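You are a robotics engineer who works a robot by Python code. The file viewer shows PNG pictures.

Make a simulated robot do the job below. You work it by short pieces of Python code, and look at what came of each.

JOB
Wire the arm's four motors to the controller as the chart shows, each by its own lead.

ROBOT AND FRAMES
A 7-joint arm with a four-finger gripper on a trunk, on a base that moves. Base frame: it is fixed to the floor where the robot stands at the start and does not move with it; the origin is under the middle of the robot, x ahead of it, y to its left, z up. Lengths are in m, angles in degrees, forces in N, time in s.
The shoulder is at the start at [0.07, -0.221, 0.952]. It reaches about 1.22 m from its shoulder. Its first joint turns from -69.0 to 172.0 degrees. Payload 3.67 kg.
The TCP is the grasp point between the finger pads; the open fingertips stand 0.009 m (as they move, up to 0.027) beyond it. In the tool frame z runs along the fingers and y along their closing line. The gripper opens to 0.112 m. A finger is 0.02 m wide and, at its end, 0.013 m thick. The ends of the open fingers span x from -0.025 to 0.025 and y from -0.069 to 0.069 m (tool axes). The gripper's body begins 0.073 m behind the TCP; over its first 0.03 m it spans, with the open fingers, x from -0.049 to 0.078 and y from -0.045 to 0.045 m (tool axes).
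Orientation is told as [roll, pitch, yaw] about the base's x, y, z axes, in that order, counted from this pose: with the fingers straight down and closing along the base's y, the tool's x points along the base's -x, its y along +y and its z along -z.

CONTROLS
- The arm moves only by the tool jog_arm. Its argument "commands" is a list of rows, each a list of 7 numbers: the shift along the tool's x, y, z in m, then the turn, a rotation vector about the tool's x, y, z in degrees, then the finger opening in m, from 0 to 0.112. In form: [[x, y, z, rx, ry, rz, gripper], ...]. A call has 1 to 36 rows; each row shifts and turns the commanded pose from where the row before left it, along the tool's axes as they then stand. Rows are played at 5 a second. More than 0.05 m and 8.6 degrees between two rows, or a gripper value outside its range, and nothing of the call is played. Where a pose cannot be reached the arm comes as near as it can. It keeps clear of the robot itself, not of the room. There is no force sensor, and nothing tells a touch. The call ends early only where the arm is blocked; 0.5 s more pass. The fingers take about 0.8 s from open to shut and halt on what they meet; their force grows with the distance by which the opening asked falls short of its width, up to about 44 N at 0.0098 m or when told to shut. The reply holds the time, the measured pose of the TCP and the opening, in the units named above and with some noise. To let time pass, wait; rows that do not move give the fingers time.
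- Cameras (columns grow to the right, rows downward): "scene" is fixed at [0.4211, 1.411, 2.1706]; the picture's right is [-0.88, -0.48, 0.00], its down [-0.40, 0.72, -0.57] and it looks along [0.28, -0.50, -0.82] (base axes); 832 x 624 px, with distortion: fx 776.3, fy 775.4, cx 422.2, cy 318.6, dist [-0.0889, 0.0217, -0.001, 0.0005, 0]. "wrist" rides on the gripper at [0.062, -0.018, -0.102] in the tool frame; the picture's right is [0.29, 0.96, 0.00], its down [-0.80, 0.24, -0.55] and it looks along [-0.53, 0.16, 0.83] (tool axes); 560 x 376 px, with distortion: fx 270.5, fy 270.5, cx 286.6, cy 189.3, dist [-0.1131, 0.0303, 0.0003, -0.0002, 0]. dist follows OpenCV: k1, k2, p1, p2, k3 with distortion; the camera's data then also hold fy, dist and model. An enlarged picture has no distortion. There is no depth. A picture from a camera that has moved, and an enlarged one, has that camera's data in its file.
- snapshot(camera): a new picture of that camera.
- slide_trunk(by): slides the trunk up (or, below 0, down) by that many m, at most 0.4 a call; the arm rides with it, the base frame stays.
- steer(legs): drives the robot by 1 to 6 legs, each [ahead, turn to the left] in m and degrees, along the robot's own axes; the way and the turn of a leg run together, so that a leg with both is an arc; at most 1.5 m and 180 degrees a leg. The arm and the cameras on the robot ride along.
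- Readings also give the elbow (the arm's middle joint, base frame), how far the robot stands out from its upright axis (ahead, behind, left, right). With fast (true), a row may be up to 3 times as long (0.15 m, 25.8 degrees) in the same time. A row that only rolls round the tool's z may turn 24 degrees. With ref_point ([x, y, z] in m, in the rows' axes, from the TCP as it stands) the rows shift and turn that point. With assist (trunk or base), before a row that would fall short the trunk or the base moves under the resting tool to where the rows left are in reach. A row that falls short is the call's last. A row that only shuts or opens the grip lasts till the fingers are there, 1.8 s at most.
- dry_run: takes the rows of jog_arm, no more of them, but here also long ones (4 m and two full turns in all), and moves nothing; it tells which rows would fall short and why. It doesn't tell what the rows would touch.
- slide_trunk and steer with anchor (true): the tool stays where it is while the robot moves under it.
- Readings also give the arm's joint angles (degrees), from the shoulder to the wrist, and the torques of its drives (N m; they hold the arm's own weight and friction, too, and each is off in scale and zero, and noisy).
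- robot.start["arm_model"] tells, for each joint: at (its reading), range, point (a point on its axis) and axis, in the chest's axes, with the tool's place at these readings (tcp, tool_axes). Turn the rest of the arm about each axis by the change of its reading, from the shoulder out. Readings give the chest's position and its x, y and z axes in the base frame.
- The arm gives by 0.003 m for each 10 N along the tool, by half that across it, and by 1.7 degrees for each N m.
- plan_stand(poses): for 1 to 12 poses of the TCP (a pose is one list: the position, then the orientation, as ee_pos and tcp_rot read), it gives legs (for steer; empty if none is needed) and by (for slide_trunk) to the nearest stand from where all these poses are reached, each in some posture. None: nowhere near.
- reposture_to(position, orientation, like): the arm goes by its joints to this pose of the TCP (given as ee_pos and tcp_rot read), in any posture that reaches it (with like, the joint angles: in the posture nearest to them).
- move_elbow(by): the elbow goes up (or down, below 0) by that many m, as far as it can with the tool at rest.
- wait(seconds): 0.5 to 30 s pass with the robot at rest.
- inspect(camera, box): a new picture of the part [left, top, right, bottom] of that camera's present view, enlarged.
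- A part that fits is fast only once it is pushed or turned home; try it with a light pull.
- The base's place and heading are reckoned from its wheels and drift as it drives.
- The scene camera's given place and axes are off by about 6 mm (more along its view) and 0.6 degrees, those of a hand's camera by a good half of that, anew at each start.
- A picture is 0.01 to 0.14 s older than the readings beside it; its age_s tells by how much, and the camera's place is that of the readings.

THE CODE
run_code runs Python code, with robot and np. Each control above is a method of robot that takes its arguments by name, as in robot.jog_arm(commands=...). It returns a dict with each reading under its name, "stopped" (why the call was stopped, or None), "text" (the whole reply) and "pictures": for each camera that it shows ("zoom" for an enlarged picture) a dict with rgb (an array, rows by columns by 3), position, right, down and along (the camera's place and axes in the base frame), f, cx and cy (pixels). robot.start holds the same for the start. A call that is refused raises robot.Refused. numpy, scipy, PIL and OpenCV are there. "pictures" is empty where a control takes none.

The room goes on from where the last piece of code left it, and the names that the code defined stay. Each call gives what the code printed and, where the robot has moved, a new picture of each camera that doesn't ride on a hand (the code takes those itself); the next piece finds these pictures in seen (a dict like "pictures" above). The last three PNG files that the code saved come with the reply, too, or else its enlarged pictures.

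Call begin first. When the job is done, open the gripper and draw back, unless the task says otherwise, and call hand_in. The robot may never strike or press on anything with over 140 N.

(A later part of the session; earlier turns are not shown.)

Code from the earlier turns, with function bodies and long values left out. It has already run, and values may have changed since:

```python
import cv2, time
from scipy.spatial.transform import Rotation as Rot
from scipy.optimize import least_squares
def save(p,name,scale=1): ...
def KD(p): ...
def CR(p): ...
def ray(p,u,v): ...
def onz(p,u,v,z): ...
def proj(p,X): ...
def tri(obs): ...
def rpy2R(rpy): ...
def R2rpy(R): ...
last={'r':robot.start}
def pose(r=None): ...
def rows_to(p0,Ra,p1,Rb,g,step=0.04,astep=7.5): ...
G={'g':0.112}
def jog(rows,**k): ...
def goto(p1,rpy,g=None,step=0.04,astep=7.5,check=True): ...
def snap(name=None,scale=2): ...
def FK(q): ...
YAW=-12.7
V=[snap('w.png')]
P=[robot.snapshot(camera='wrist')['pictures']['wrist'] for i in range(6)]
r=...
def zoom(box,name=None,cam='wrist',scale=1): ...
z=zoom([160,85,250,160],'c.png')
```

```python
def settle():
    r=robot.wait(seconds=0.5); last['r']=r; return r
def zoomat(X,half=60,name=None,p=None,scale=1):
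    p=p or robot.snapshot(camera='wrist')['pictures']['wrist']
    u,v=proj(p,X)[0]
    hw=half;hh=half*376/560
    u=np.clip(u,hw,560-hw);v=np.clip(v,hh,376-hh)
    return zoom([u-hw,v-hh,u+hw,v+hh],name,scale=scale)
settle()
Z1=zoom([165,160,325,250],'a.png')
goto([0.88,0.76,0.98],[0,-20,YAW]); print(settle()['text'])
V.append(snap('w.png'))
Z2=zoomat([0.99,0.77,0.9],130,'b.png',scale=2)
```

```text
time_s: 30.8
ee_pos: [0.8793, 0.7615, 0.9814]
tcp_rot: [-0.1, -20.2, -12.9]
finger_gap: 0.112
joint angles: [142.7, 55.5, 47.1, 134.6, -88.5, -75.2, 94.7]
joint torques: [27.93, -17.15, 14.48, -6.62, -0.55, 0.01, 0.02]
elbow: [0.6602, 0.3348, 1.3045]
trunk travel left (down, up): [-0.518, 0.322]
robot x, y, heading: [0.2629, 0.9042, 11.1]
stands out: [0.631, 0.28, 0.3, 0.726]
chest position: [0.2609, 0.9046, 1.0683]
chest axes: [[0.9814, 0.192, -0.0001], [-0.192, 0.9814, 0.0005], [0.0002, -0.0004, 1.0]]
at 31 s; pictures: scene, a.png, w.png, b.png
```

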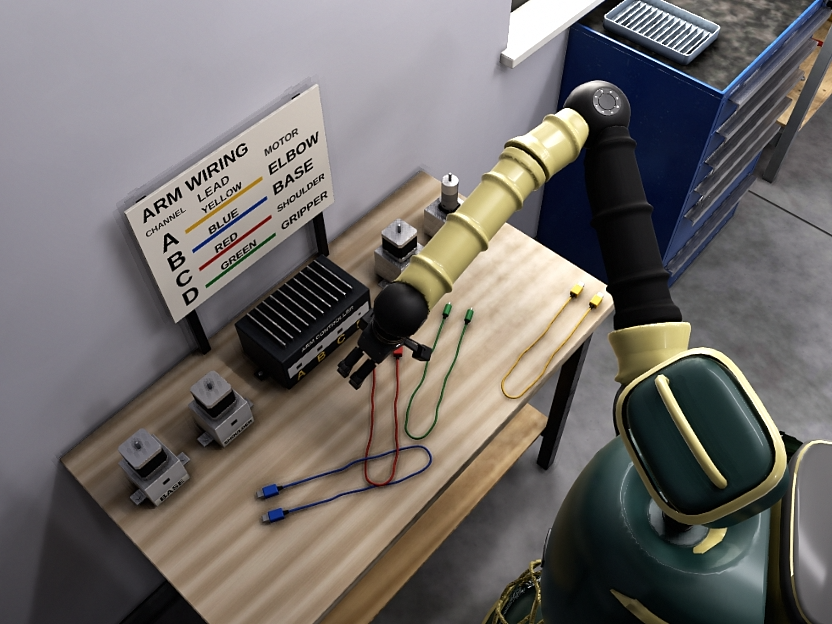

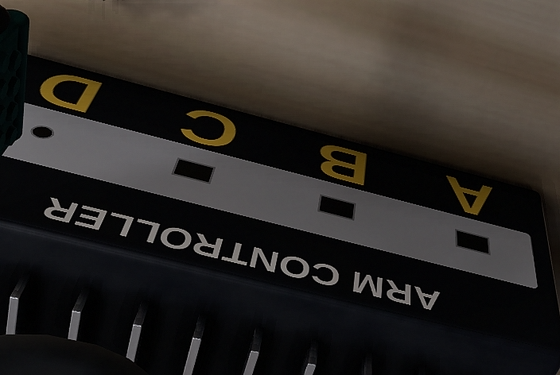

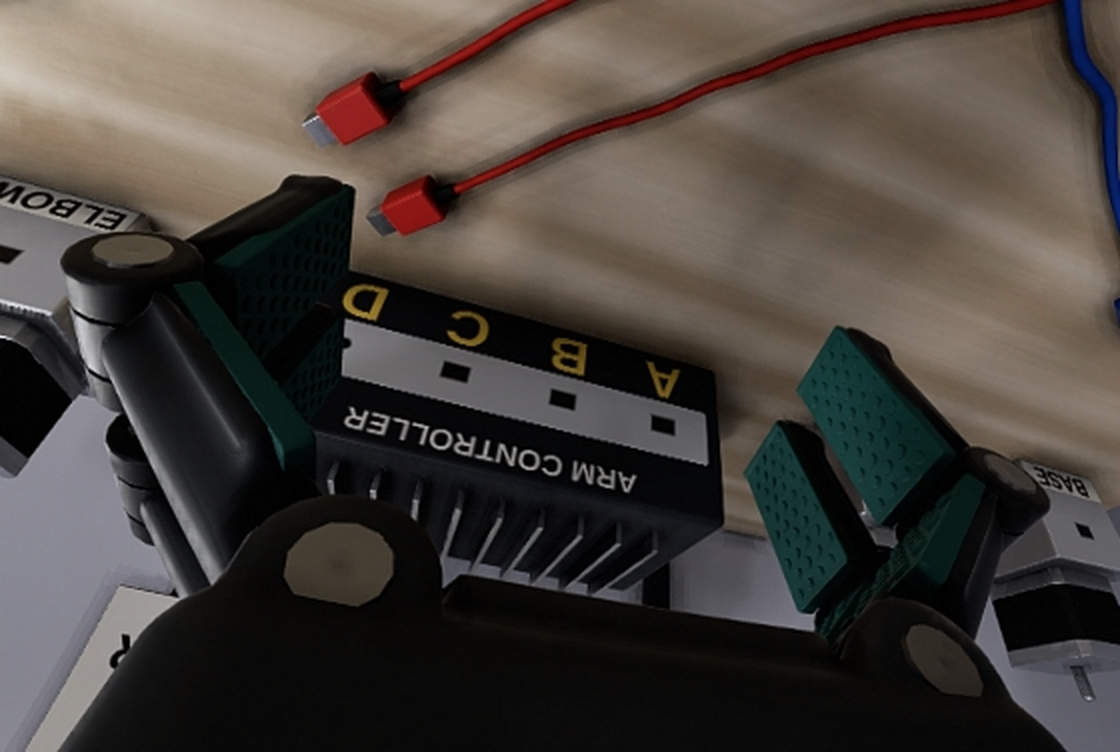

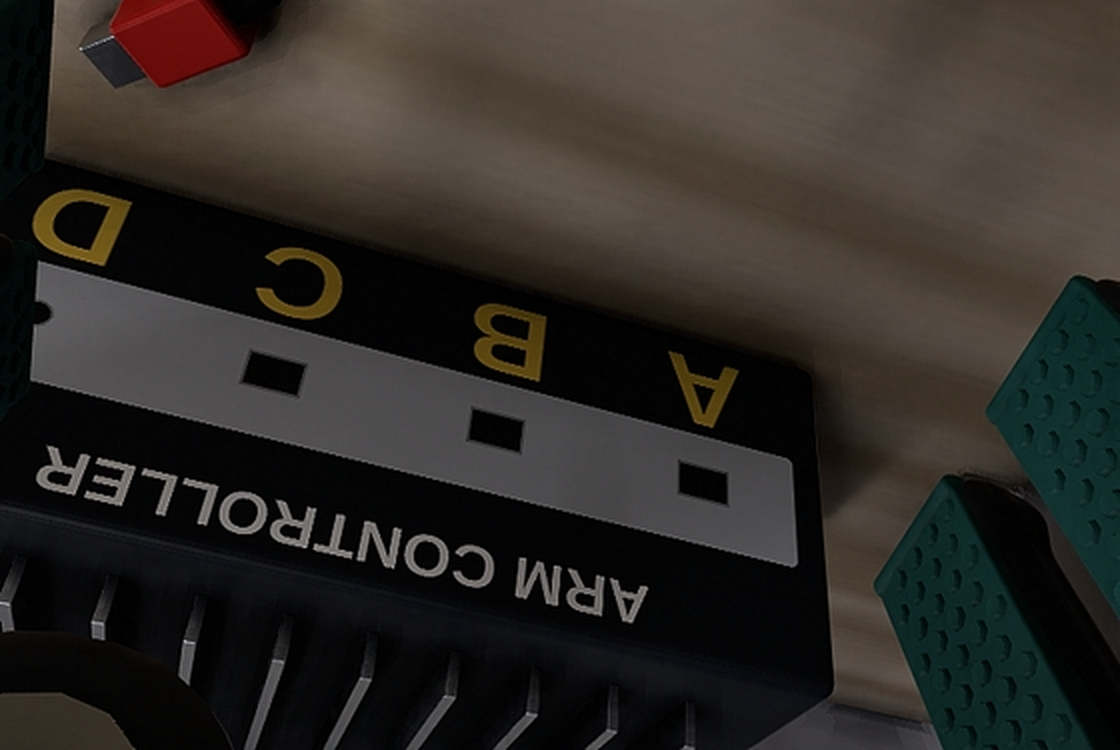

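```python
for n,a,b in [('A',(472.5,241.5),(703,483)),('B',(336.5,207),(496,430)),('C',(193.5,170),(274,374)),('D',(42.5,132),(39,312))]:
    print(n,tri([(Z1,*a),(Z2,b[0]/2,b[1]/2)]))
print(tri([(z,206,296),(Z2,80/2,47/2)]))
print(tri([(z,269,326),(Z2,162/2,86/2)]))
print(tri([(Z1,542,196),(Z2,812/2,372/2)]))
print(tri([(V[0],654/2,507/2),(V[1],723/2,525/2)]))
# tool<-camera nominal
p,R=pose(); print(R.T@(Z2['position']-p), R.T@CR(Z2))
```

```text
A (array([1.023 , 0.8096, 0.9036]), [array([ 0.0577, -0.0089]), array([-0.0458,  0.0027])])
B (array([1.0097, 0.7564, 0.9035]), [array([0.6345, 0.0051]), array([-0.4938, -0.0235])])
C (array([0.9956, 0.7035, 0.9042]), [array([1.0945, 0.2155]), array([-0.8627, -0.1582])])
D (array([0.9842, 0.6499, 0.9021]), [array([2.2254, 0.8509]), array([-1.8359, -0.5769])])
(array([0.9377, 0.66  , 0.8658]), [array([1.4271, 0.7309]), array([-0.93 , -0.429])])
(array([0.9446, 0.6766, 0.8673]), [array([2.3659, 0.9653]), array([-1.4923, -0.5595])])
(array([1.0383, 0.8444, 0.8513]), [array([-0.462 ,  0.1147]), array([ 0.375, -0.052])])
(array([1.0338, 0.843 , 0.9507]), [array([-1.0885,  0.2334]), array([ 1.4151, -0.0989])])
[ 0.0603 -0.0164 -0.1027] [[ 0.2866 -0.7975 -0.5308]
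 [ 0.9581  0.2376  0.16  ]
 [-0.0014 -0.5544  0.8322]]
at 31 s; pictures: none, as the robot has not moved
```

```python
def blob(p,uv,rad=25,frac=0.5):
    g=p['rgb'].astype(float).mean(2);u,v=int(round(uv[0])),int(round(uv[1]))
    u0,v0=max(u-rad,0),max(v-rad,0)
    s=g[v0:v+rad+1,u0:u+rad+1]
    lo=np.percentile(g[v-2:v+3,u-2:u+3],50);hi=np.percentile(s,70)
    m=(s<lo+frac*(hi-lo)).astype(np.uint8)
    n,lab=cv2.connectedComponents(m,connectivity=4);mm=(lab==lab[v-v0,u-u0]).astype(np.uint8)
    mm=cv2.dilate(mm,np.ones((3,3),np.uint8))
    w=np.clip((hi-s)/(hi-lo),0,1)*mm
    yy,xx=np.mgrid[:s.shape[0],:s.shape[1]]
    return np.array([(w*xx).sum()/w.sum()+u0,(w*yy).sum()/w.sum()+v0]),w.sum()
B_=np.array([1.0097,0.7564,0.9035])
def test():
    z=zoom([235,170,328,232]); uv=proj(z,B_)[0]; c,a=blob(z,uv,50)
    o,d=ray(z,*c); n=np.array([0.9715,-0.237,0]); X=o+d*((B_-o)@n)/(d@n)
    r=last['r']; print(r['ee_pos'],r['tcp_rot'],z['position'],c.round(1),round(a),((X-B_)*1000).round(2))
test()
for k in range(3):
    jog([[0,0,0,0,0,0,0.112]]*2); test()
for k in range(3):
    jog([[0,0.001,0,0,0,0,0.112],[0,0,0,0,0,0,0.112]]); test()
for k in range(6):
    jog([[0,-0.001,0,0,0,0,0.112],[0,0,0,0,0,0,0.112]]); test()
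for k in range(2):
    settle(); test()
```

```text
[0.8793, 0.7615, 0.9814] [-0.1, -20.2, -12.9] [0.7859 0.7663 1.057 ] [279.  179.4] 3342 [0.03 0.12 0.08]
[0.8793, 0.7615, 0.9813] [-0.1, -20.2, -12.9] [0.7859 0.7663 1.0569] [279.1 179.7] 3345 [ 0.03  0.12 -0.  ]
[0.8793, 0.7615, 0.9813] [-0.1, -20.2, -12.9] [0.7859 0.7663 1.0569] [279.1 179.7] 3347 [0.03 0.12 0.01]
[0.8793, 0.7615, 0.9813] [-0.1, -20.2, -12.9] [0.7859 0.7663 1.0569] [279.1 179.6] 3337 [ 0.03  0.11 -0.01]
[0.8793, 0.7615, 0.9813] [-0.1, -20.2, -12.9] [0.7859 0.7663 1.0569] [279.1 179.6] 3343 [ 0.03  0.11 -0.  ]
[0.8805, 0.7619, 0.9807] [-0.1, -20.2, -12.9] [0.7866 0.766  1.0562] [279.2 177.3] 3362 [-0.01 -0.06 -0.82]
[0.8793, 0.7637, 0.9808] [-0.2, -20.2, -12.9] [0.7863 0.7672 1.0565] [270.7 180.3] 3367 [-0.07 -0.28  0.39]
[0.8805, 0.763, 0.982] [-0.1, -20.2, -12.9] [0.786  0.7671 1.0547] [274.3 176.7] 3358 [-0.01 -0.04 -2.78]
[0.8799, 0.7608, 0.9813] [-0.1, -20.2, -12.9] [0.7858 0.7656 1.0568] [280.4 181. ] 3343 [-0.01 -0.04 -0.06]
[0.8798, 0.7605, 0.9809] [-0.1, -20.2, -12.9] [0.7868 0.7645 1.0551] [284.2 182.7] 3364 [-0.26 -1.07 -0.8 ]
[0.8797, 0.7596, 0.9823] [-0.1, -20.2, -12.9] [0.7857 0.7642 1.0564] [292.2 182.7] 3333 [ 0.1   0.41 -0.42]
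[0.8788, 0.759, 0.9828] [-0.1, -20.2, -12.9] [0.7846 0.7624 1.0565] [296.8 183.4] 3332 [-0.04 -0.16 -0.78]
[0.8796, 0.7576, 0.9818] [-0.1, -20.2, -12.9] [0.7855 0.763  1.0572] [302.6 182.1] 3307 [ 0.14  0.59 -0.42]
[0.8796, 0.7576, 0.9819] [-0.1, -20.2, -12.9] [0.7854 0.763  1.0573] [302.4 181.8] 3316 [ 0.14  0.55 -0.42]
[0.8796, 0.7575, 0.9818] [-0.1, -20.2, -12.9] [0.7854 0.763  1.0572] [302.5 182. ] 3315 [ 0.14  0.57 -0.49]
at 38 s; pictures: scene, 078_zoom.png, 080_zoom.png, 082_zoom.png
```

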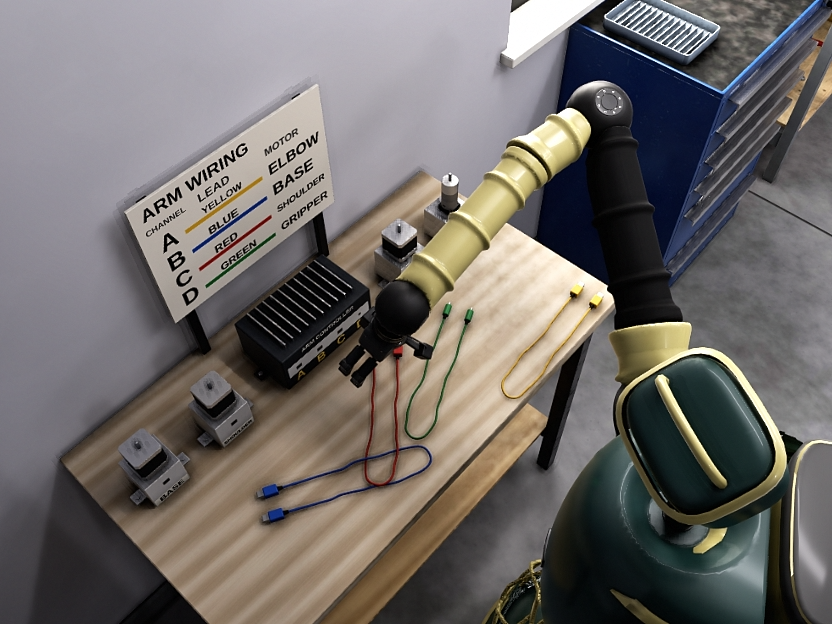

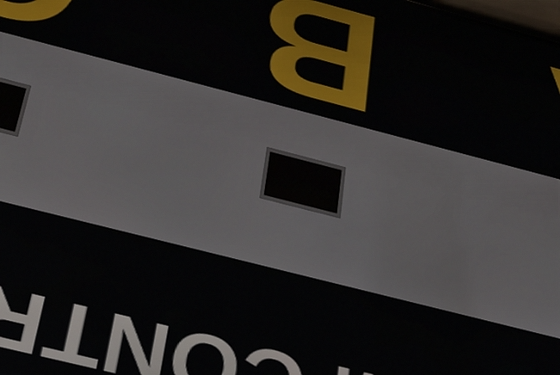

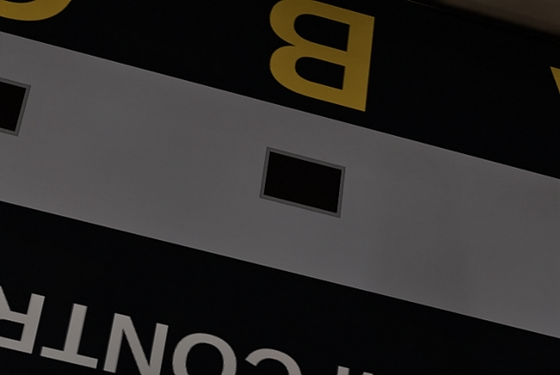

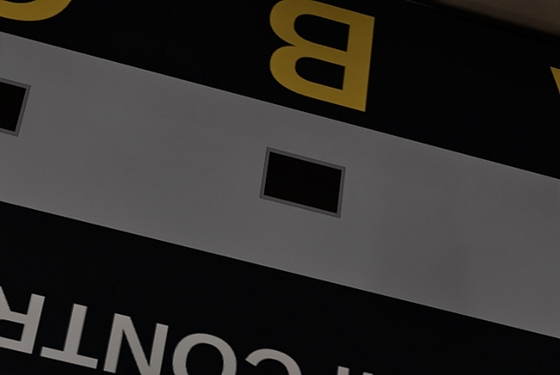

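```python
def rect(p,O,e1,e2,w,h,res):
    xs=(np.arange(int(round(w/res)))+0.5)*res-w/2; ys=(np.arange(int(round(h/res)))+0.5)*res-h/2
    X=O+xs[None,:,None]*e1+ys[:,None,None]*e2
    K,D=KD(p);c=(X-np.array(p['position']))@np.linalg.inv(CR(p)).T
    x=c[...,0]/c[...,2];y=c[...,1]/c[...,2];r2=x*x+y*y
    k=1+D[0]*r2+D[1]*r2*r2
    xd=x*k+2*D[2]*x*y+D[3]*(r2+2*x*x);yd=y*k+D[2]*(r2+2*y*y)+2*D[3]*x*y
    u=K[0,0]*xd+K[0,2];v=K[1,1]*yd+K[1,2]
    u[c[...,2]<=0]=-10
    return cv2.remap(np.ascontiguousarray(p['rgb']),u.astype(np.float32),v.astype(np.float32),cv2.INTER_CUBIC)
def axes(yaw):
    a=np.radians(yaw);return np.array([np.cos(a),np.sin(a),0]),np.array([-np.sin(a),np.cos(a),0])
UP=np.array([0,0,1.])
SK={'A':np.array([1.023,0.8096,0.9036]),'B':np.array([1.0097,0.7564,0.9035]),'C':np.array([0.9966,0.7032,0.9035]),'D':np.array([0.9836,0.6499,0.9035])}
CY=-13.7
def tile(ims,nc):
    h=max(i.shape[0] for i in ims);w=max(i.shape[1] for i in ims);nr=-(-len(ims)//nc)
    out=np.zeros((nr*(h+2),nc*(w+2),3),np.uint8)+255
    for k,i in enumerate(ims): out[(k//nc)*(h+2):(k//nc)*(h+2)+i.shape[0],(k%nc)*(w+2):(k%nc)*(w+2)+i.shape[1]]=i
    return out
def gam(im,g=0.6): return (255*(im/255.)**g).astype(np.uint8)
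CAL=[]
def calview(keys):
    r=settle(); p=snap(); zs={}
    for k in keys:
        u,v=proj(p,SK[k])[0]
        if 10<u<550 and 10<v<290: zs[k]=zoomat(SK[k],47,p=p)
    CAL.append(dict(r=r,p=p,zs=zs))
ctr=(SK['B']+SK['C'])/2
def lookpose(T,dist,rpy,dirt=(-0.45,0.13,0.88)):
    R=rpy2R(rpy);d=np.array(dirt);d=d/np.linalg.norm(d)
    return T-R@d*dist-R@np.array([0.0602,-0.017,-0.1025])
for dist,rpy in [(0.26,[0,-25,YAW]),(0.26,[0,-15,YAW+35]),(0.27,[0,0,YAW+20]),(0.25,[0,5,YAW-5]),(0.27,[0,-10,YAW-40]),(0.24,[15,-20,YAW-20]),(0.24,[-15,-15,YAW+5]),(0.34,[0,-10,YAW])]:
    t=lookpose(ctr,dist,rpy);print(t)
```

```text
[0.8965 0.7365 0.9945]
[0.9281 0.6807 1.0114]
[0.9443 0.7039 1.0393]
[0.9583 0.7278 1.0258]
[0.9376 0.7858 1.0266]
[0.913  0.7376 0.9828]
[0.931  0.7542 0.9966]
[0.874  0.7309 1.0819]
at 38 s; pictures: none, as the robot has not moved
```

```python
for dist,rpy in [(0.26,[0,-25,YAW]),(0.26,[0,-15,YAW+35]),(0.27,[0,0,YAW+20]),(0.26,[0,5,YAW-5]),(0.27,[0,-10,YAW-40]),(0.25,[15,-20,YAW-20]),(0.25,[-15,-15,YAW+5]),(0.34,[0,-10,YAW])]:
    t=lookpose(ctr,dist,rpy)
    if goto(t,rpy) is None: continue
    calview('ABCD')
n_,l_=axes(CY)
ims=[]
for c in CAL:
    for k in 'ABCD':
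        ims.append(gam(rect(c['zs'][k],SK[k],-l_,-UP,0.03,0.022,0.0002)) if k in c['zs'] else np.zeros((110,150,3),np.uint8))
save(tile(ims,8),'a.png')
```

```text
at 54 s; pictures: scene, a.png
```

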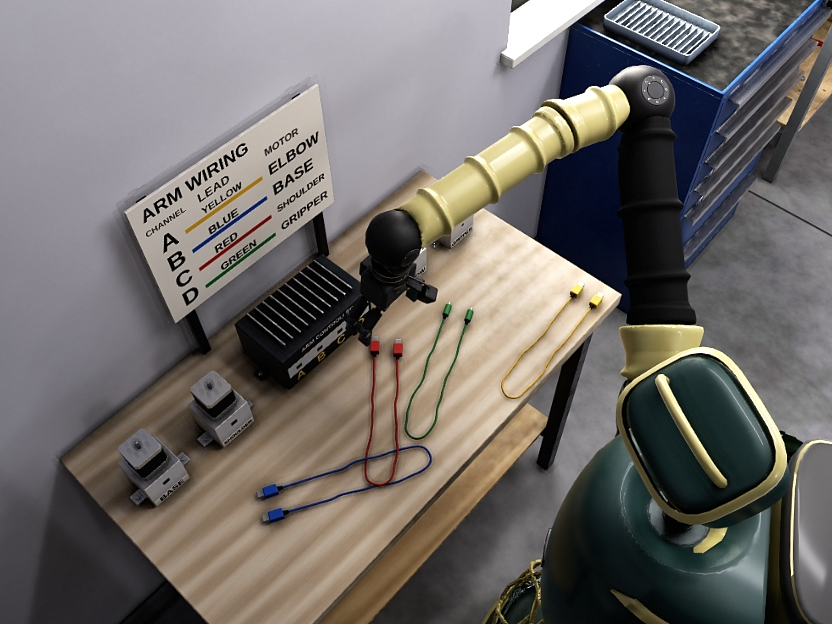

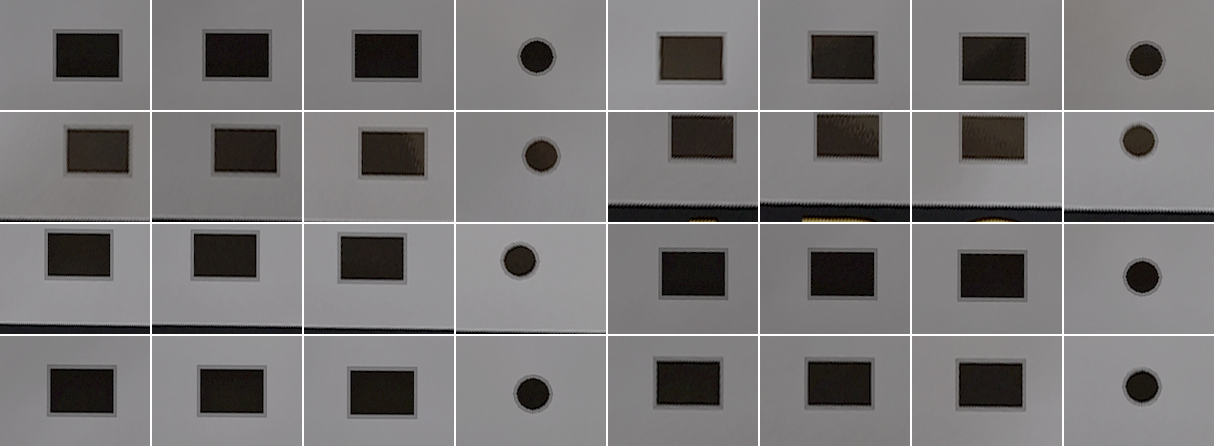

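```python
def sockdet(p,X,yaw,round_=False,w=0.04,h=0.034,res=0.0001,dbg=None):
    n_,l_=axes(yaw)
    im=rect(p,X,-l_,-UP,w,h,res); g=cv2.GaussianBlur(im.astype(np.float32).mean(2),(0,0),1.0)
    T=np.ones((130,170),np.float32)
    if round_:
        T=np.ones((110,110),np.float32); yy,xx=np.mgrid[:110,:110]; T=np.clip(np.hypot(xx-54.5,yy-54.5)-31.5,0,1).astype(np.float32)
    else: T[22:108,22:148]=0
    m=cv2.matchTemplate(g,cv2.GaussianBlur(T,(0,0),1.5),cv2.TM_CCOEFF_NORMED)
    _,s,_,(x,y)=cv2.minMaxLoc(m)
    def sub(a,b,c): return 0.5*(a-c)/(a-2*b+c) if (a-2*b+c)<0 else 0
    dx=sub(*m[y,x-1:x+2]) if 0<x<m.shape[1]-1 else 0; dy=sub(*m[y-1:y+2,x]) if 0<y<m.shape[0]-1 else 0
    cx=x+dx+T.shape[1]/2; cy=y+dy+T.shape[0]/2
    Y=X-l_*(cx*res-w/2)-UP*(cy*res-h/2)
    if dbg is not None:
        d=gam(im).copy(); cv2.drawMarker(d,(int(cx),int(cy)),(255,0,0),0,20,1); dbg.append(d)
    return proj(p,Y)[0],s,Y
OBS=[]
for i,c in enumerate(CAL):
    for k,z_ in c['zs'].items():
        uv,s,Y=sockdet(z_,SK[k],CY,k=='D'); OBS.append((i,k,z_,uv)); 
        if s<0.9: print(i,k,s)
# nominal mount
Ms=[pose(c['r'])[1].T@CR(c['p']) for c in CAL]; MR0=Rot.from_matrix(Ms).mean().as_matrix()
ts=np.array([pose(c['r'])[1].T@(c['p']['position']-pose(c['r'])[0]) for c in CAL]); MT0=ts.mean(0)
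print(MT0,ts.std(0),np.degrees((Rot.from_matrix(Ms)*Rot.from_matrix(MR0).inv()).as_rotvec()).std(0))
def orth(M): u,s,vt=np.linalg.svd(M); return u@vt
def toolpose(p,r):
    R=orth(CR(p))@MR0.T
    return 0.5*(np.array(r['ee_pos'])+np.array(p['position'])-R@MT0),R
def fit(CAL,OBS,keys,x0=None):
    nv=len(CAL)
    TP=[toolpose(c['p'],c['r']) for c in CAL]
    def res(x):
        dR=Rot.from_rotvec(x[:3]).as_matrix();dt=x[3:6];P=x[6:6+3*len(keys)].reshape(-1,3);dv=x[6+3*len(keys):].reshape(nv,6)
        out=[x[:3]/np.radians(0.4),dt/0.004,(dv[:,:3]/0.0004).ravel(),(dv[:,3:]/np.radians(0.04)).ravel()]
        for i,k,z_,uv in OBS:
            t,R=TP[i];R=Rot.from_rotvec(dv[i,3:]).as_matrix()@R
            c=(R@dR@MR0).T@(P[keys.index(k)]-(t+dv[i,:3]+R@(MT0+dt)))
            out.append((np.array([c[0],c[1]])/c[2]*z_['f']+[z_['cx'],z_['cy']]-uv)/0.5)
        return np.concatenate(out)
    x=np.concatenate([np.zeros(6),np.array([SK[k] for k in keys]).ravel(),np.zeros(6*nv)])
    s=least_squares(res,x,x_scale=0.001)
    cov=np.linalg.inv(s.jac.T@s.jac);sd=np.sqrt(np.diag(cov))
    return s,sd
s,sd=fit(CAL,OBS,list('ABCD'))
print(np.degrees(s.x[:3]),np.degrees(sd[:3]),s.x[3:6]*1000,sd[3:6]*1000)
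Pn=s.x[6:18].reshape(-1,3);print(Pn,sd[6:9]*1000,np.linalg.norm(np.diff(Pn,axis=0),axis=1))
print(s.x[18:].reshape(-1,6)*[1000,1000,1000,57.3,57.3,57.3]); print(np.std(s.fun[-2*len(OBS):])*0.5, 2*s.cost)
```

```text
[ 0.0602 -0.017  -0.1018] [0.0007 0.0011 0.0008] [0.0583 0.0943 0.0868]
[-0.0757 -0.2286 -0.0169] [0.1538 0.0922 0.2465] [ 3.1487 -3.674  -1.2732] [0.9511 0.9282 1.5033]
[[1.0251 0.8072 0.9001]
 [1.0115 0.7528 0.9   ]
 [0.9979 0.6985 0.9   ]
 [0.9843 0.6442 0.8999]] [0.5003 0.6292 0.7802] [0.056 0.056 0.056]
[[-0.1379  0.0538  0.2375  0.0182 -0.0066 -0.0077]
 [-0.0451 -0.0097 -0.1835  0.0027  0.0022 -0.0076]
 [-0.0248  0.6101  0.6724  0.0194 -0.0072  0.0192]
 [ 0.3434 -0.1594 -0.052   0.0008 -0.0089 -0.0217]
 [-0.038   0.2935 -0.271   0.0024  0.0057  0.0136]
 [-0.1082  0.0139  0.0012 -0.0212  0.007   0.0219]
 [ 0.1012 -0.5827 -0.1068 -0.0076 -0.001  -0.016 ]
 [-0.0907 -0.2196 -0.298  -0.0102  0.0106 -0.0052]]
0.13362608007970425 19.785379063259033
at 54 s; pictures: none, as the robot has not moved
```

```python
MR=Rot.from_rotvec(s.x[:3]).as_matrix()@MR0; MT=MT0+s.x[3:6]
for k,X in zip('ABCD',Pn): SK[k]=X.copy()
CY=-14.05; YAW=-14.0
def fix(p,r=None):
    r=r or last['r']; t,R=toolpose(p,r); q=dict(p); C=R@MR
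    q.update(position=t+R@MT,right=C[:,0],down=C[:,1],along=C[:,2],t=t,R=R,raw=p,r=r); return q
SV=[]
goto([0.80,0.45,1.06],[0,-10,YAW]); settle(); SV.append(fix(snap('a.png')))
goto([0.72,0.42,1.06],[0,10,YAW-30]); settle(); SV.append(fix(snap('b.png')))
goto([0.95,1.03,1.08],[0,-10,YAW]); print(settle()['text']); SV.append(fix(snap('c.png')))
```

```text
time_s: 64.9
ee_pos: [0.9515, 1.0287, 1.0792]
tcp_rot: [0.3, -10.0, -14.0]
finger_gap: 0.112
joint angles: [110.5, 29.6, 89.5, 104.3, -80.3, -96.3, 99.5]
joint torques: [44.56, -1.84, 18.74, -5.33, -0.21, 0.02, 0.07]
elbow: [0.8473, 0.5641, 1.2435]
trunk travel left (down, up): [-0.528, 0.312]
robot x, y, heading: [0.2629, 0.9042, 11.1]
stands out: [0.752, 0.28, 0.3, 0.52]
chest position: [0.2627, 0.9033, 1.0786]
chest axes: [[0.9814, 0.192, -0.0002], [-0.192, 0.9814, 0.0003], [0.0003, -0.0003, 1.0]]
at 65 s; pictures: scene, a.png, b.png, c.png
```

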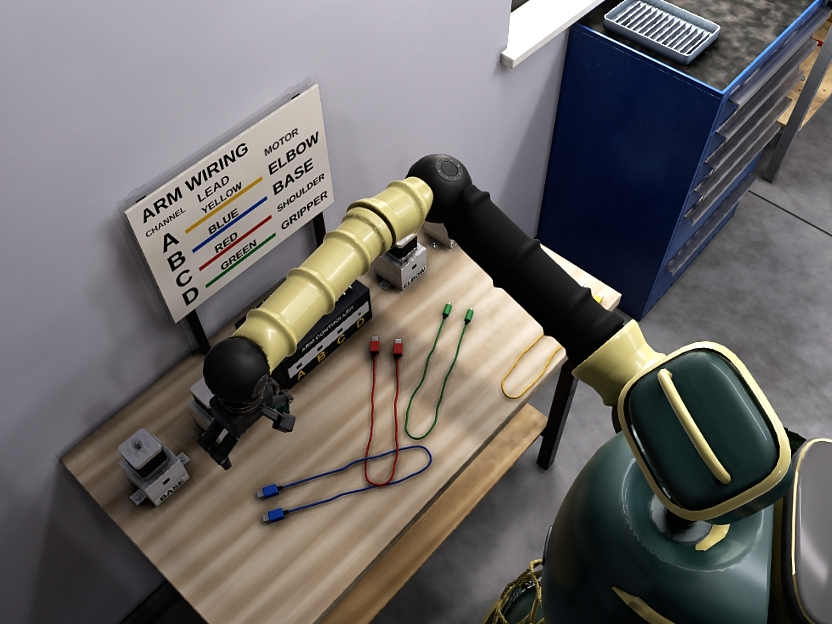

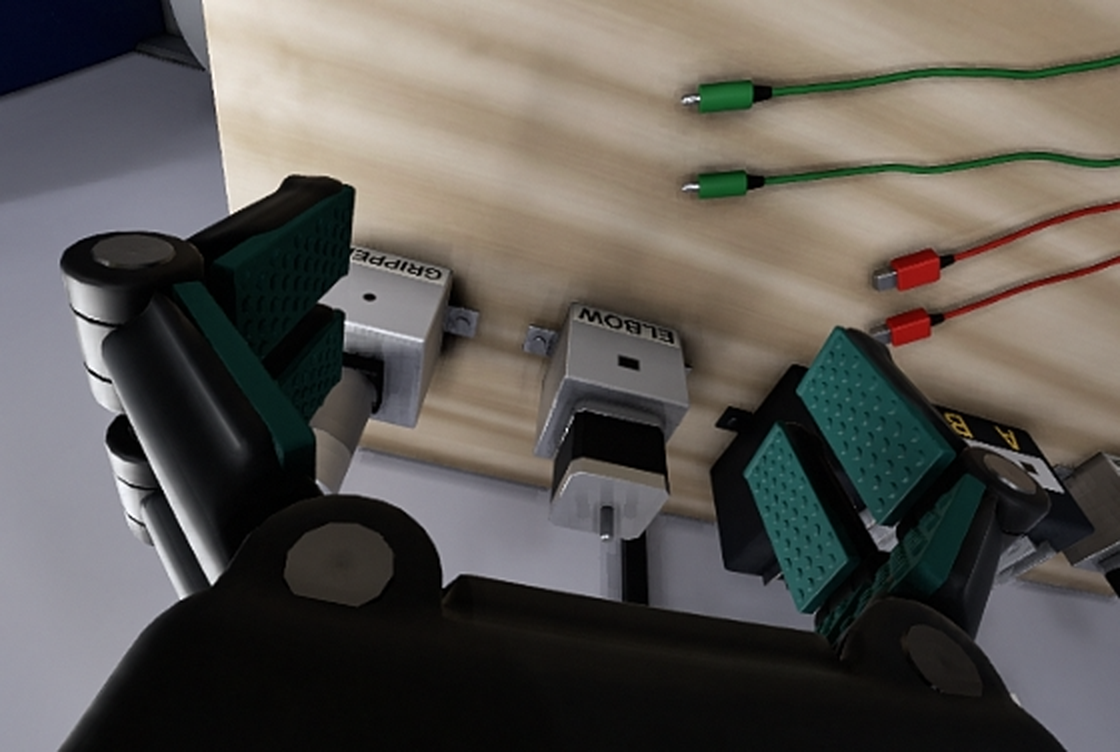

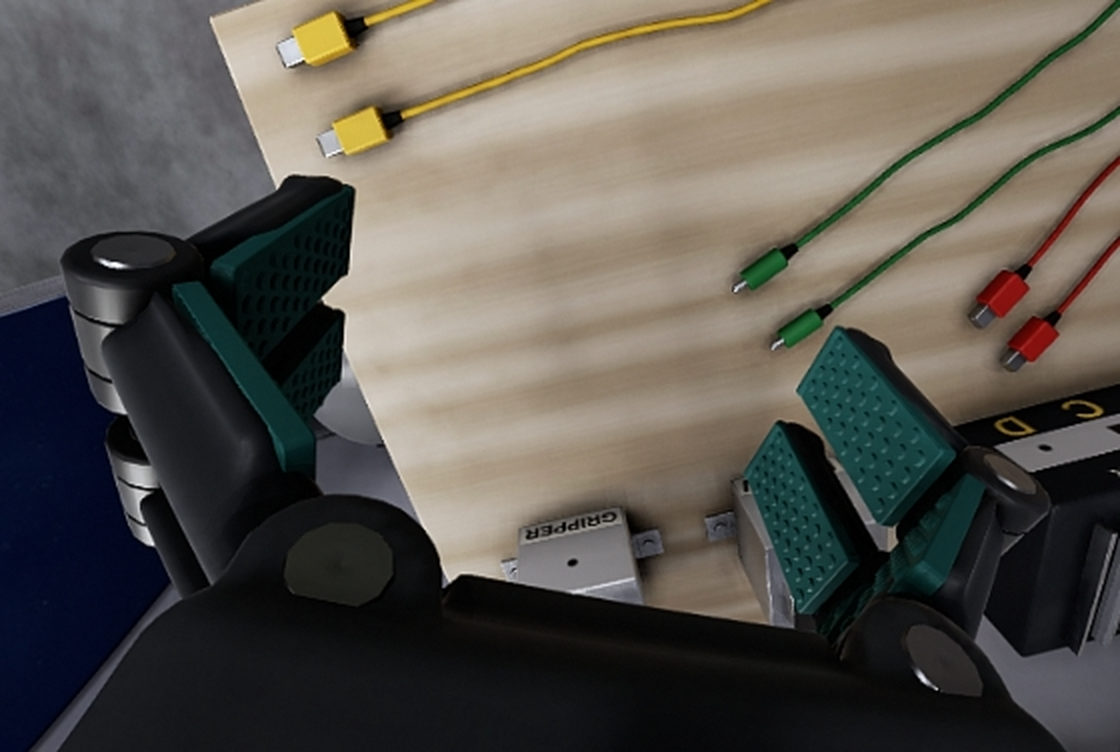

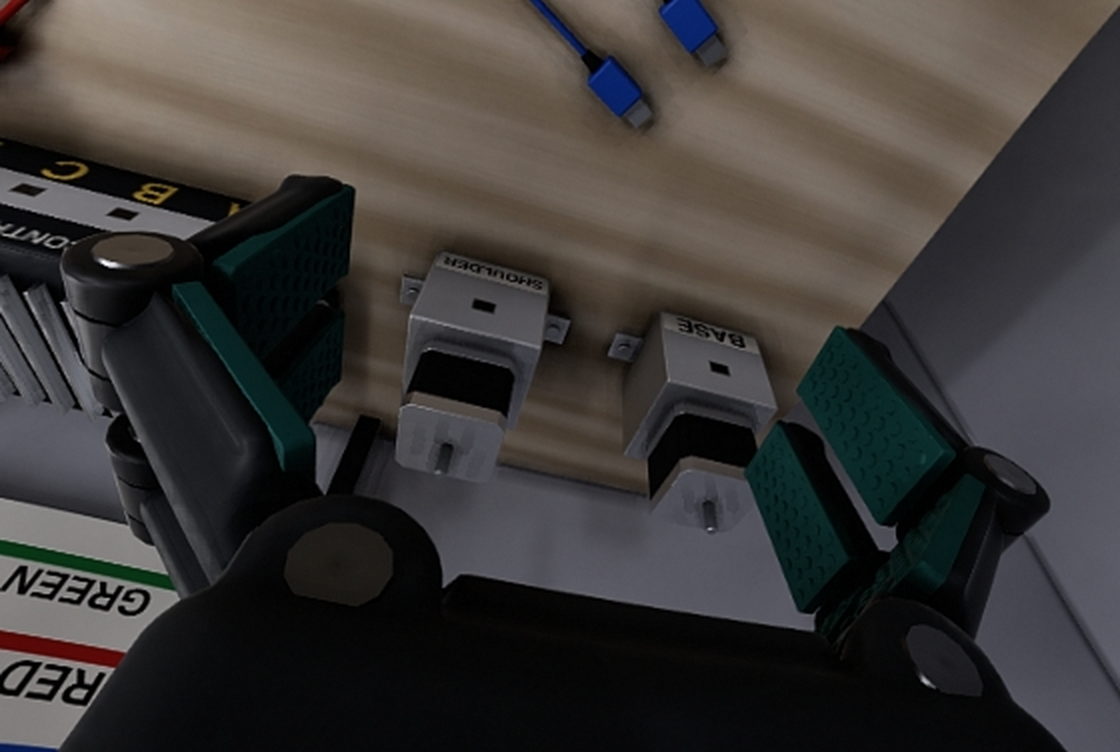

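```python
SK['G']=onz(SV[0],369/2,297/2,0.9);SK['E']=onz(SV[0],628/2,362/2,0.9)
SK['S']=onz(SV[2],484/2,305/2,0.9);SK['Z']=onz(SV[2],719/2,369/2,0.9)
print(SK,onz(SV[1],572/2,562/2,0.9))
YW={k:CY for k in SK}
for k,p,a,b in [('G',SV[1],(521,527),(624,507)),('E',SV[0],(574,304),(679,322)),('S',SV[2],(439,253),(550,277)),('Z',SV[2],(662,312),(755,330))]:
    A_=onz(p,a[0]/2,a[1]/2,0.852);B2=onz(p,b[0]/2,b[1]/2,0.852);d=B2-A_
    YW[k]=np.degrees(np.arctan2(-d[0],d[1]));print(k,A_,B2,np.linalg.norm(d),YW[k])
def multiview(keys,specs):
    c=np.mean([SK[k] for k in keys],0)
    for dist,rpy in specs:
        t=lookpose(c,dist,rpy);t[2]=max(t[2],1.0);print(t)
        if goto(t,rpy) is None: continue
        calview(keys)
multiview('SZ',[(0.33,[0,-5,YAW+25]),(0.29,[0,-30,YAW+20]),(0.29,[0,-30,YAW-15]),(0.33,[0,-8,YAW-40])])
```

```text
{'A': array([1.0251, 0.8072, 0.9001]), 'B': array([1.0115, 0.7528, 0.9   ]), 'C': array([0.9979, 0.6985, 0.9   ]), 'D': array([0.9843, 0.6442, 0.8999]), 'G': array([0.9054, 0.3281, 0.9   ]), 'E': array([0.9436, 0.4833, 0.9   ]), 'S': array([1.067 , 0.9687, 0.9   ]), 'Z': array([1.107 , 1.1237, 0.9   ])} [0.9043 0.3288 0.9   ]
G [0.8955 0.2927 0.852 ] [0.9168 0.3678 0.852 ] 0.07811152274900372 -15.849710570443552
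E [0.937  0.4471 0.852 ] [0.9465 0.5202 0.852 ] 0.07374425836912292 -7.34738265983291
S [1.061  0.9299 0.852 ] [1.075  1.0059 0.852 ] 0.07731167204178896 -10.493670477321643
Z [1.0984 1.0874 0.852 ] [1.1087 1.1587 0.852 ] 0.07205891957394889 -8.158016568401589
[0.989  1.0006 1.0803]
[0.952  1.0111 1.    ]
[0.9562 1.0949 1.    ]
[0.9988 1.1233 1.0746]
at 72 s; pictures: scene, 179_zoom.png, 184_zoom.png, 185_zoom.png
```

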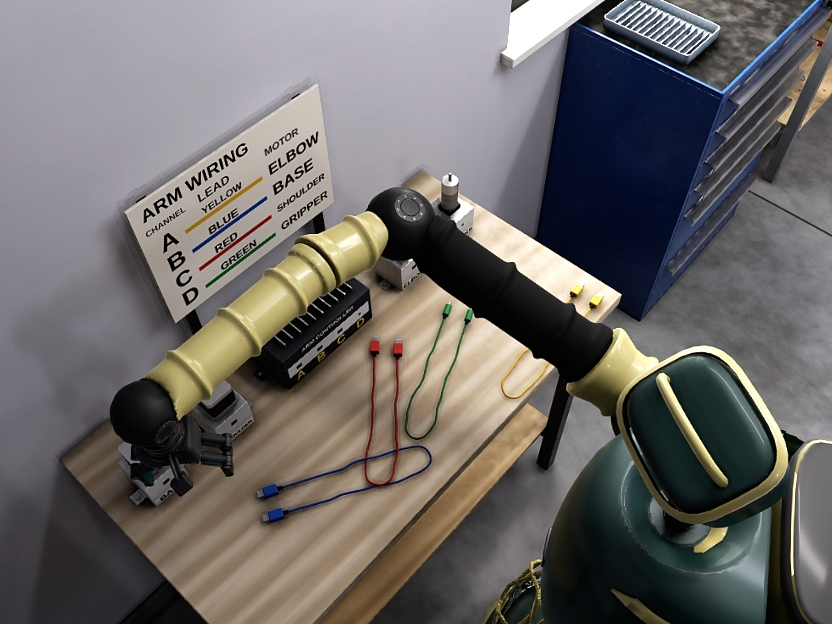

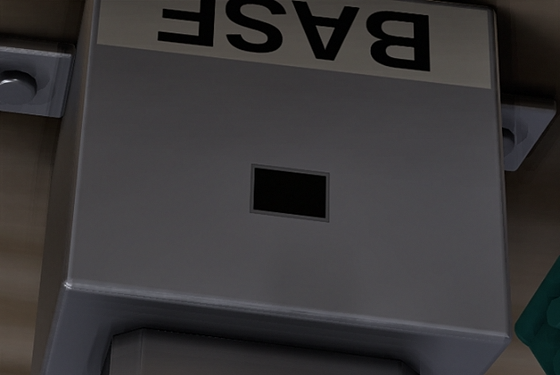

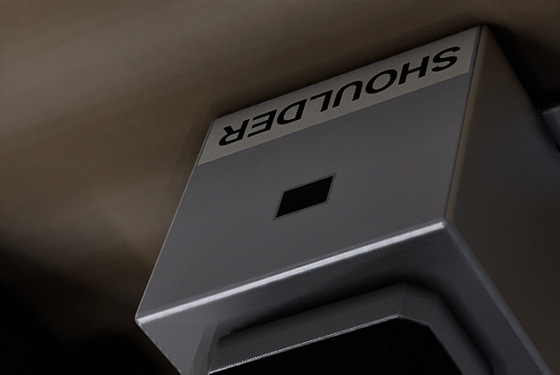

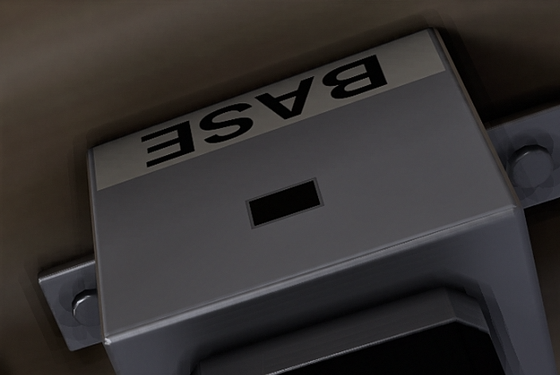

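```python
goto([0.82,0.5,1.1],[0,-8,YAW])
multiview('EG',[(0.33,[0,-8,YAW-40]),(0.29,[0,-30,YAW-15]),(0.29,[0,-30,YAW+15]),(0.33,[0,-5,YAW+25])])
print(last['r']['text'])
OBS=[];dbg=[]
for i,c in enumerate(CAL):
    for k,z_ in c['zs'].items():
        d=[];uv,sc,Y=sockdet(z_,SK[k],YW[k],k in 'DG',dbg=d)
        if k not in 'ABCD': dbg.append(cv2.resize(d[0],None,fx=0.5,fy=0.5)); print(i,k,round(sc,2))
        if sc>0.8: OBS.append((i,k,z_,uv))
save(tile(dbg,4),'a.png')
```

```text
[0.8363 0.4828 1.0746]
[0.7937 0.4544 1.    ]
[0.7869 0.3825 1.    ]
[0.8265 0.3601 1.0803]
time_s: 84.9
ee_pos: [0.8253, 0.3621, 1.0798]
tcp_rot: [0.4, -4.9, 10.7]
finger_gap: 0.112
joint angles: [115.5, 98.9, 96.1, 115.3, -80.7, -115.1, 18.7]
joint torques: [11.47, -18.89, 16.46, -2.18, -0.12, 0.2, 0.1]
elbow: [0.4326, 0.1802, 1.0562]
trunk travel left (down, up): [-0.52, 0.32]
robot x, y, heading: [0.263, 0.9042, 11.1]
stands out: [0.493, 0.28, 0.3, 0.815]
chest position: [0.2623, 0.9023, 1.0705]
chest axes: [[0.9814, 0.1921, -0.0001], [-0.1921, 0.9814, 0.001], [0.0003, -0.001, 1.0]]
8 S 0.91
8 Z 0.85
9 S 0.95
9 Z 0.93
10 S 0.92
10 Z 0.94
11 S 0.9
11 Z 0.89
12 E 0.88
12 G 0.99
13 E 0.95
13 G 0.98
14 E 0.93
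14 G 0.97
15 E 0.82
15 G 0.96
at 85 s; pictures: scene, a.png
```

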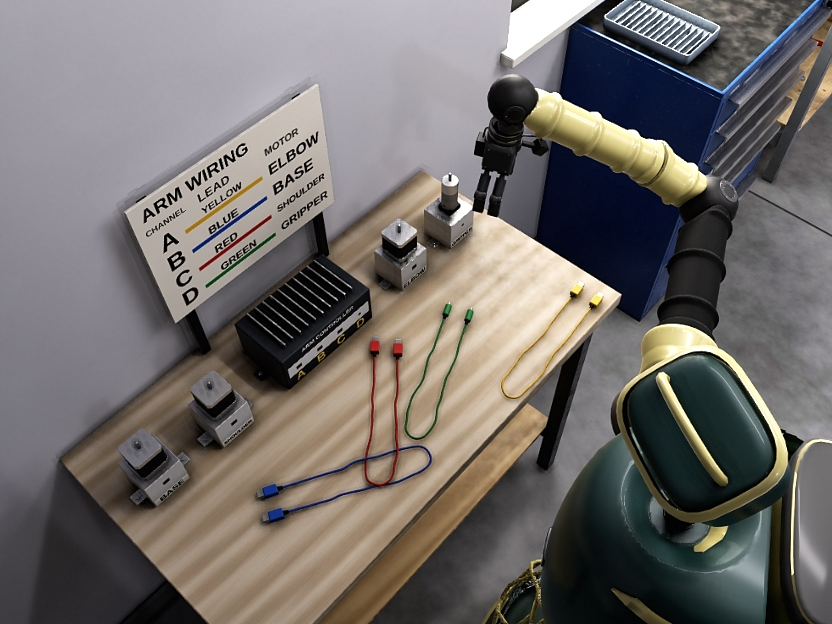

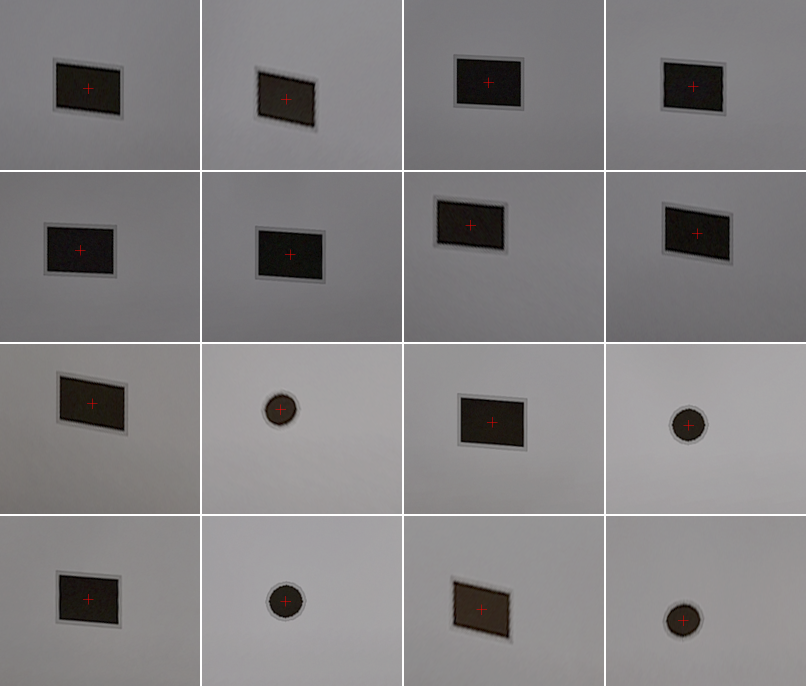

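```python
YW={k:CY for k in SK}
keys=list('ABCDGESZ')
for it in range(2):
    OBS=[]
    for i,c in enumerate(CAL):
        for k,z_ in c['zs'].items():
            uv,sc,Y=sockdet(fix(z_,c['r']),SK[k],YW[k],k in 'DG')
            if sc>0.8: OBS.append((i,k,z_,uv))
    s,sd=fit(CAL,OBS,keys)
    MR=Rot.from_rotvec(s.x[:3]).as_matrix()@MR0; MT=MT0+s.x[3:6]
    for j,k in enumerate(keys): SK[k]=s.x[6+3*j:9+3*j].copy()
print(np.degrees(s.x[:3]),np.degrees(sd[:3]),s.x[3:6]*1000,sd[3:6]*1000,MT)
n_,l_=axes(CY)
for j,k in enumerate(keys): print(k,SK[k],sd[6+3*j:9+3*j]*1000,round((SK[k]-SK['A'])@n_,4),round((SK[k]-SK['A'])@l_,4))
print(np.std(s.fun[-2*len(OBS):])*0.5, 2*s.cost)
ims=[]
for i,c in enumerate(CAL):
    for k,z_ in c['zs'].items():
        if k in 'GESZ': ims.append(gam(rect(fix(z_,c['r']),SK[k]-0.01*UP,-l_,-UP,0.09,0.09,0.00033)))
save(tile(ims,4),'a.png')
```

```text
[-0.0433 -0.1758  0.1917] [0.1331 0.0635 0.2034] [ 2.7034 -3.7223 -1.2705] [0.8757 0.7691 1.2772] [ 0.0629 -0.0207 -0.1031]
A [1.0254 0.8063 0.9003] [0.4622 0.5347 0.6538] 0.0 0.0
B [1.0116 0.7521 0.9002] [0.3851 0.3591 0.6368] -0.0002 -0.056
C [0.9978 0.6979 0.9001] [0.3903 0.3838 0.6505] -0.0004 -0.1119
D [0.9841 0.6437 0.9   ] [0.4731 0.5794 0.6962] -0.0005 -0.1678
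G [0.9038 0.3281 0.9006] [0.5101 0.551  0.7464] -0.0018 -0.4935
E [0.943  0.4828 0.9007] [0.5318 0.524  0.7323] -0.0014 -0.3338
S [1.0663 0.9681 0.9   ] [0.4992 0.5475 0.7468] 0.0004 0.1668
Z [1.1056 1.1229 0.9002] [0.5216 0.5243 0.7297] 0.0009 0.3266
0.15276525378594036 43.38022994875704
at 85 s; pictures: a.png
```

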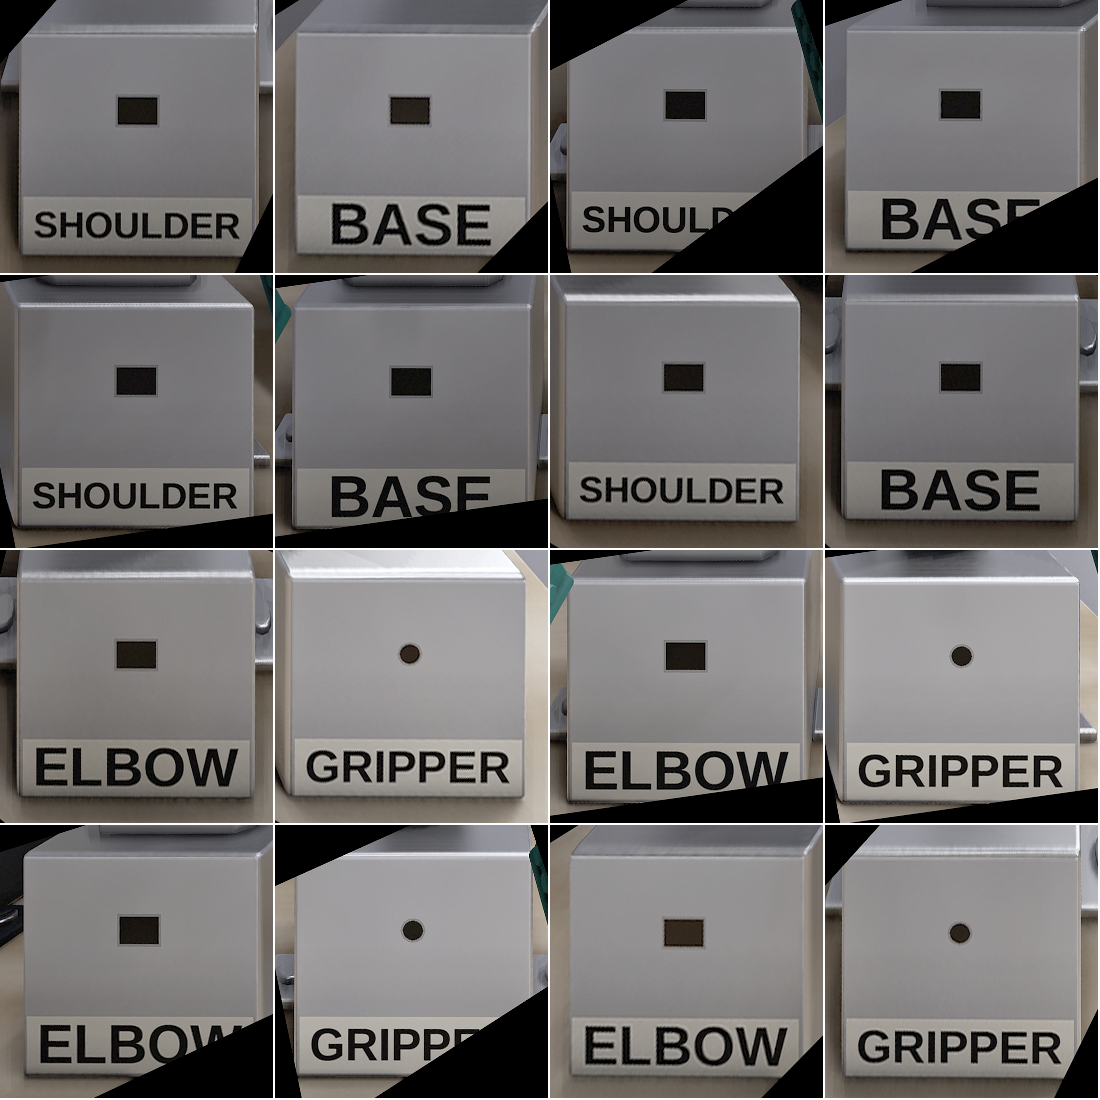

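```python
CY=-14.24; YAW=CY; n_,l_=axes(CY); YW={k:CY for k in SK}; TZ=0.852
def onplane(p,u,v,X,n):
    o,d=ray(p,u,v); return o+d*((X-o)@n)/(d@n)
def tf(X): d=np.array(X)-SK['A']; return np.stack([d@n_,d@l_,np.array(X)[...,2]],-1)
def ft(a,b,z): X=SK['A']+a*n_+b*l_; X[2]=z; return X
for nm,k,p,uv in [('shaftE','E',SV[0],(607,538)),('topfrontE','E',SV[0],(613,468)),('shaftS','S',SV[2],(441,471)),('topfrontS','S',SV[2],(452,406)),('topbackS','S',SV[2],(447,477))]:
    print(nm,tf(onplane(p,uv[0]/2,uv[1]/2,SK[k],l_)),tf(onplane(p,uv[0]/2,uv[1]/2,SK[k]+0.04*n_,n_)))
goto([0.84,0.62,1.05],[0,0,YAW])
r=robot.move_elbow(by=0.2);last['r']=r;print(r['text'])
for p,uv in [(SV[0],(915,271)),(SV[0],(908,327)),(SV[1],(1003,293)),(SV[1],(1033,338)),(SV[0],(726,96)),(SV[0],(722,184)),(SV[1],(322,39)),(SV[1],(360,130)),(SV[2],(615,87)),(SV[2],(688,22))]:
    X=onz(p,uv[0]/2,uv[1]/2,0.861);print(X,tf(X))
```

```text
shaftE [ 0.0368 -0.3338  1.0023] [ 0.0397 -0.3328  1.0005]
topfrontE [ 0.0271 -0.3338  0.9626] [ 0.0397 -0.3293  0.9525]
shaftS [0.0704 0.1668 0.9777] [0.0399 0.1678 0.9988]
topfrontS [-0.0209  0.1668  1.0053] [0.0399 0.1641 0.9518]
topbackS [0.3648 0.1668 0.7812] [0.0399 0.1716 1.0017]
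time_s: 90.3
ee_pos: [0.8397, 0.6198, 1.0476]
tcp_rot: [-0.3, 0.2, -14.1]
finger_gap: 0.112
joint angles: [169.3, 67.3, 25.5, 127.0, -64.1, -87.5, 68.6]
joint torques: [19.28, -29.02, 15.82, -7.29, 0.02, 0.01, -0.01]
elbow: [0.5356, 0.2489, 1.2753]
out of reach, approached as far as the arm can: row 1
trunk travel left (down, up): [-0.52, 0.32]
robot x, y, heading: [0.2629, 0.9042, 11.1]
stands out: [0.57, 0.28, 0.3, 0.793]
chest position: [0.2629, 0.9018, 1.073]
chest axes: [[0.9814, 0.192, -0.0003], [-0.192, 0.9814, 0.001], [0.0004, -0.0009, 1.0]]
[0.8861 0.6595 0.861 ] [-0.0988 -0.1766  0.861 ]
[0.9296 0.6753 0.861 ] [-0.0606 -0.1506  0.861 ]
[0.8843 0.6607 0.861 ] [-0.1009 -0.1759  0.861 ]
[0.9284 0.6769 0.861 ] [-0.0621 -0.1493  0.861 ]
[0.7954 0.5179 0.861 ] [-0.152  -0.3361  0.861 ]
[0.8418 0.5257 0.861 ] [-0.1089 -0.3172  0.861 ]
[0.5732 0.3602 0.861 ] [-0.3286 -0.5437  0.861 ]
[0.6194 0.3522 0.861 ] [-0.2818 -0.5401  0.861 ]
[0.9466 1.0388 0.861 ] [-0.1336  0.2059  0.861 ]
[0.9129 1.072  0.861 ] [-0.1744  0.2299  0.861 ]
at 90 s; pictures: scene
```

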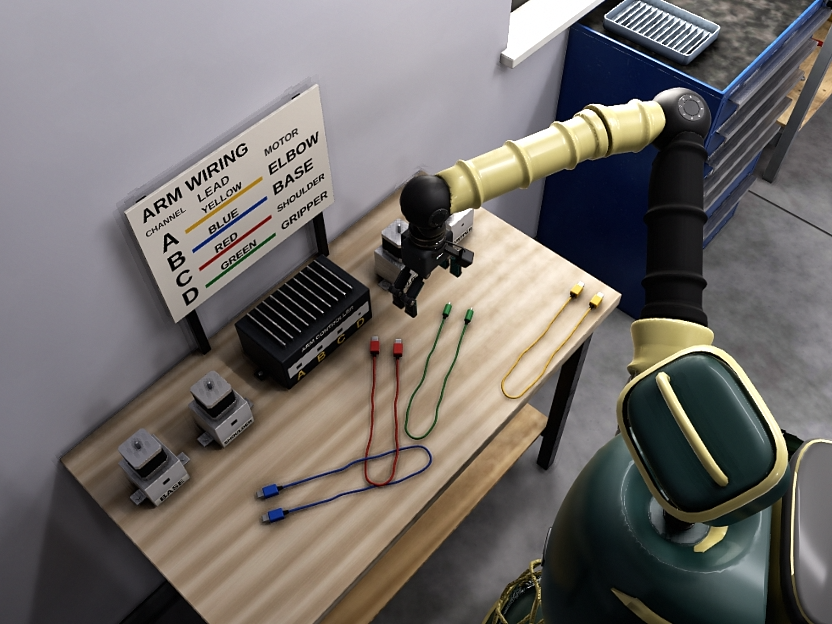

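```python
def grip(g,n=4):
    G['g']=g; r=jog([[0,0,0,0,0,0,float(g)]]*n); return r
FG={}
for g in (0.036,0.02,0.0):
    r=grip(g); print(r['finger_gap'],r['ee_pos'])
    FG[g]=(fix(snap()),fix(zoom([200,90,380,280])),robot.inspect(camera='scene',box=[360,190,500,330])['pictures']['zoom'])
save(tile([FG[g][0]['rgb'] for g in FG]+[FG[0.02][1]['rgb']],2),'a.png')
save(FG[0.02][2],'b.png')
save(gam(FG[0.02][1]['rgb']),'c.png',2)
```

```text
0.0355 [0.8392, 0.6202, 1.0479]
0.0194 [0.8391, 0.6201, 1.0479]
0.0001 [0.8391, 0.6201, 1.0479]
at 94 s; pictures: scene, a.png, b.png, c.png
```

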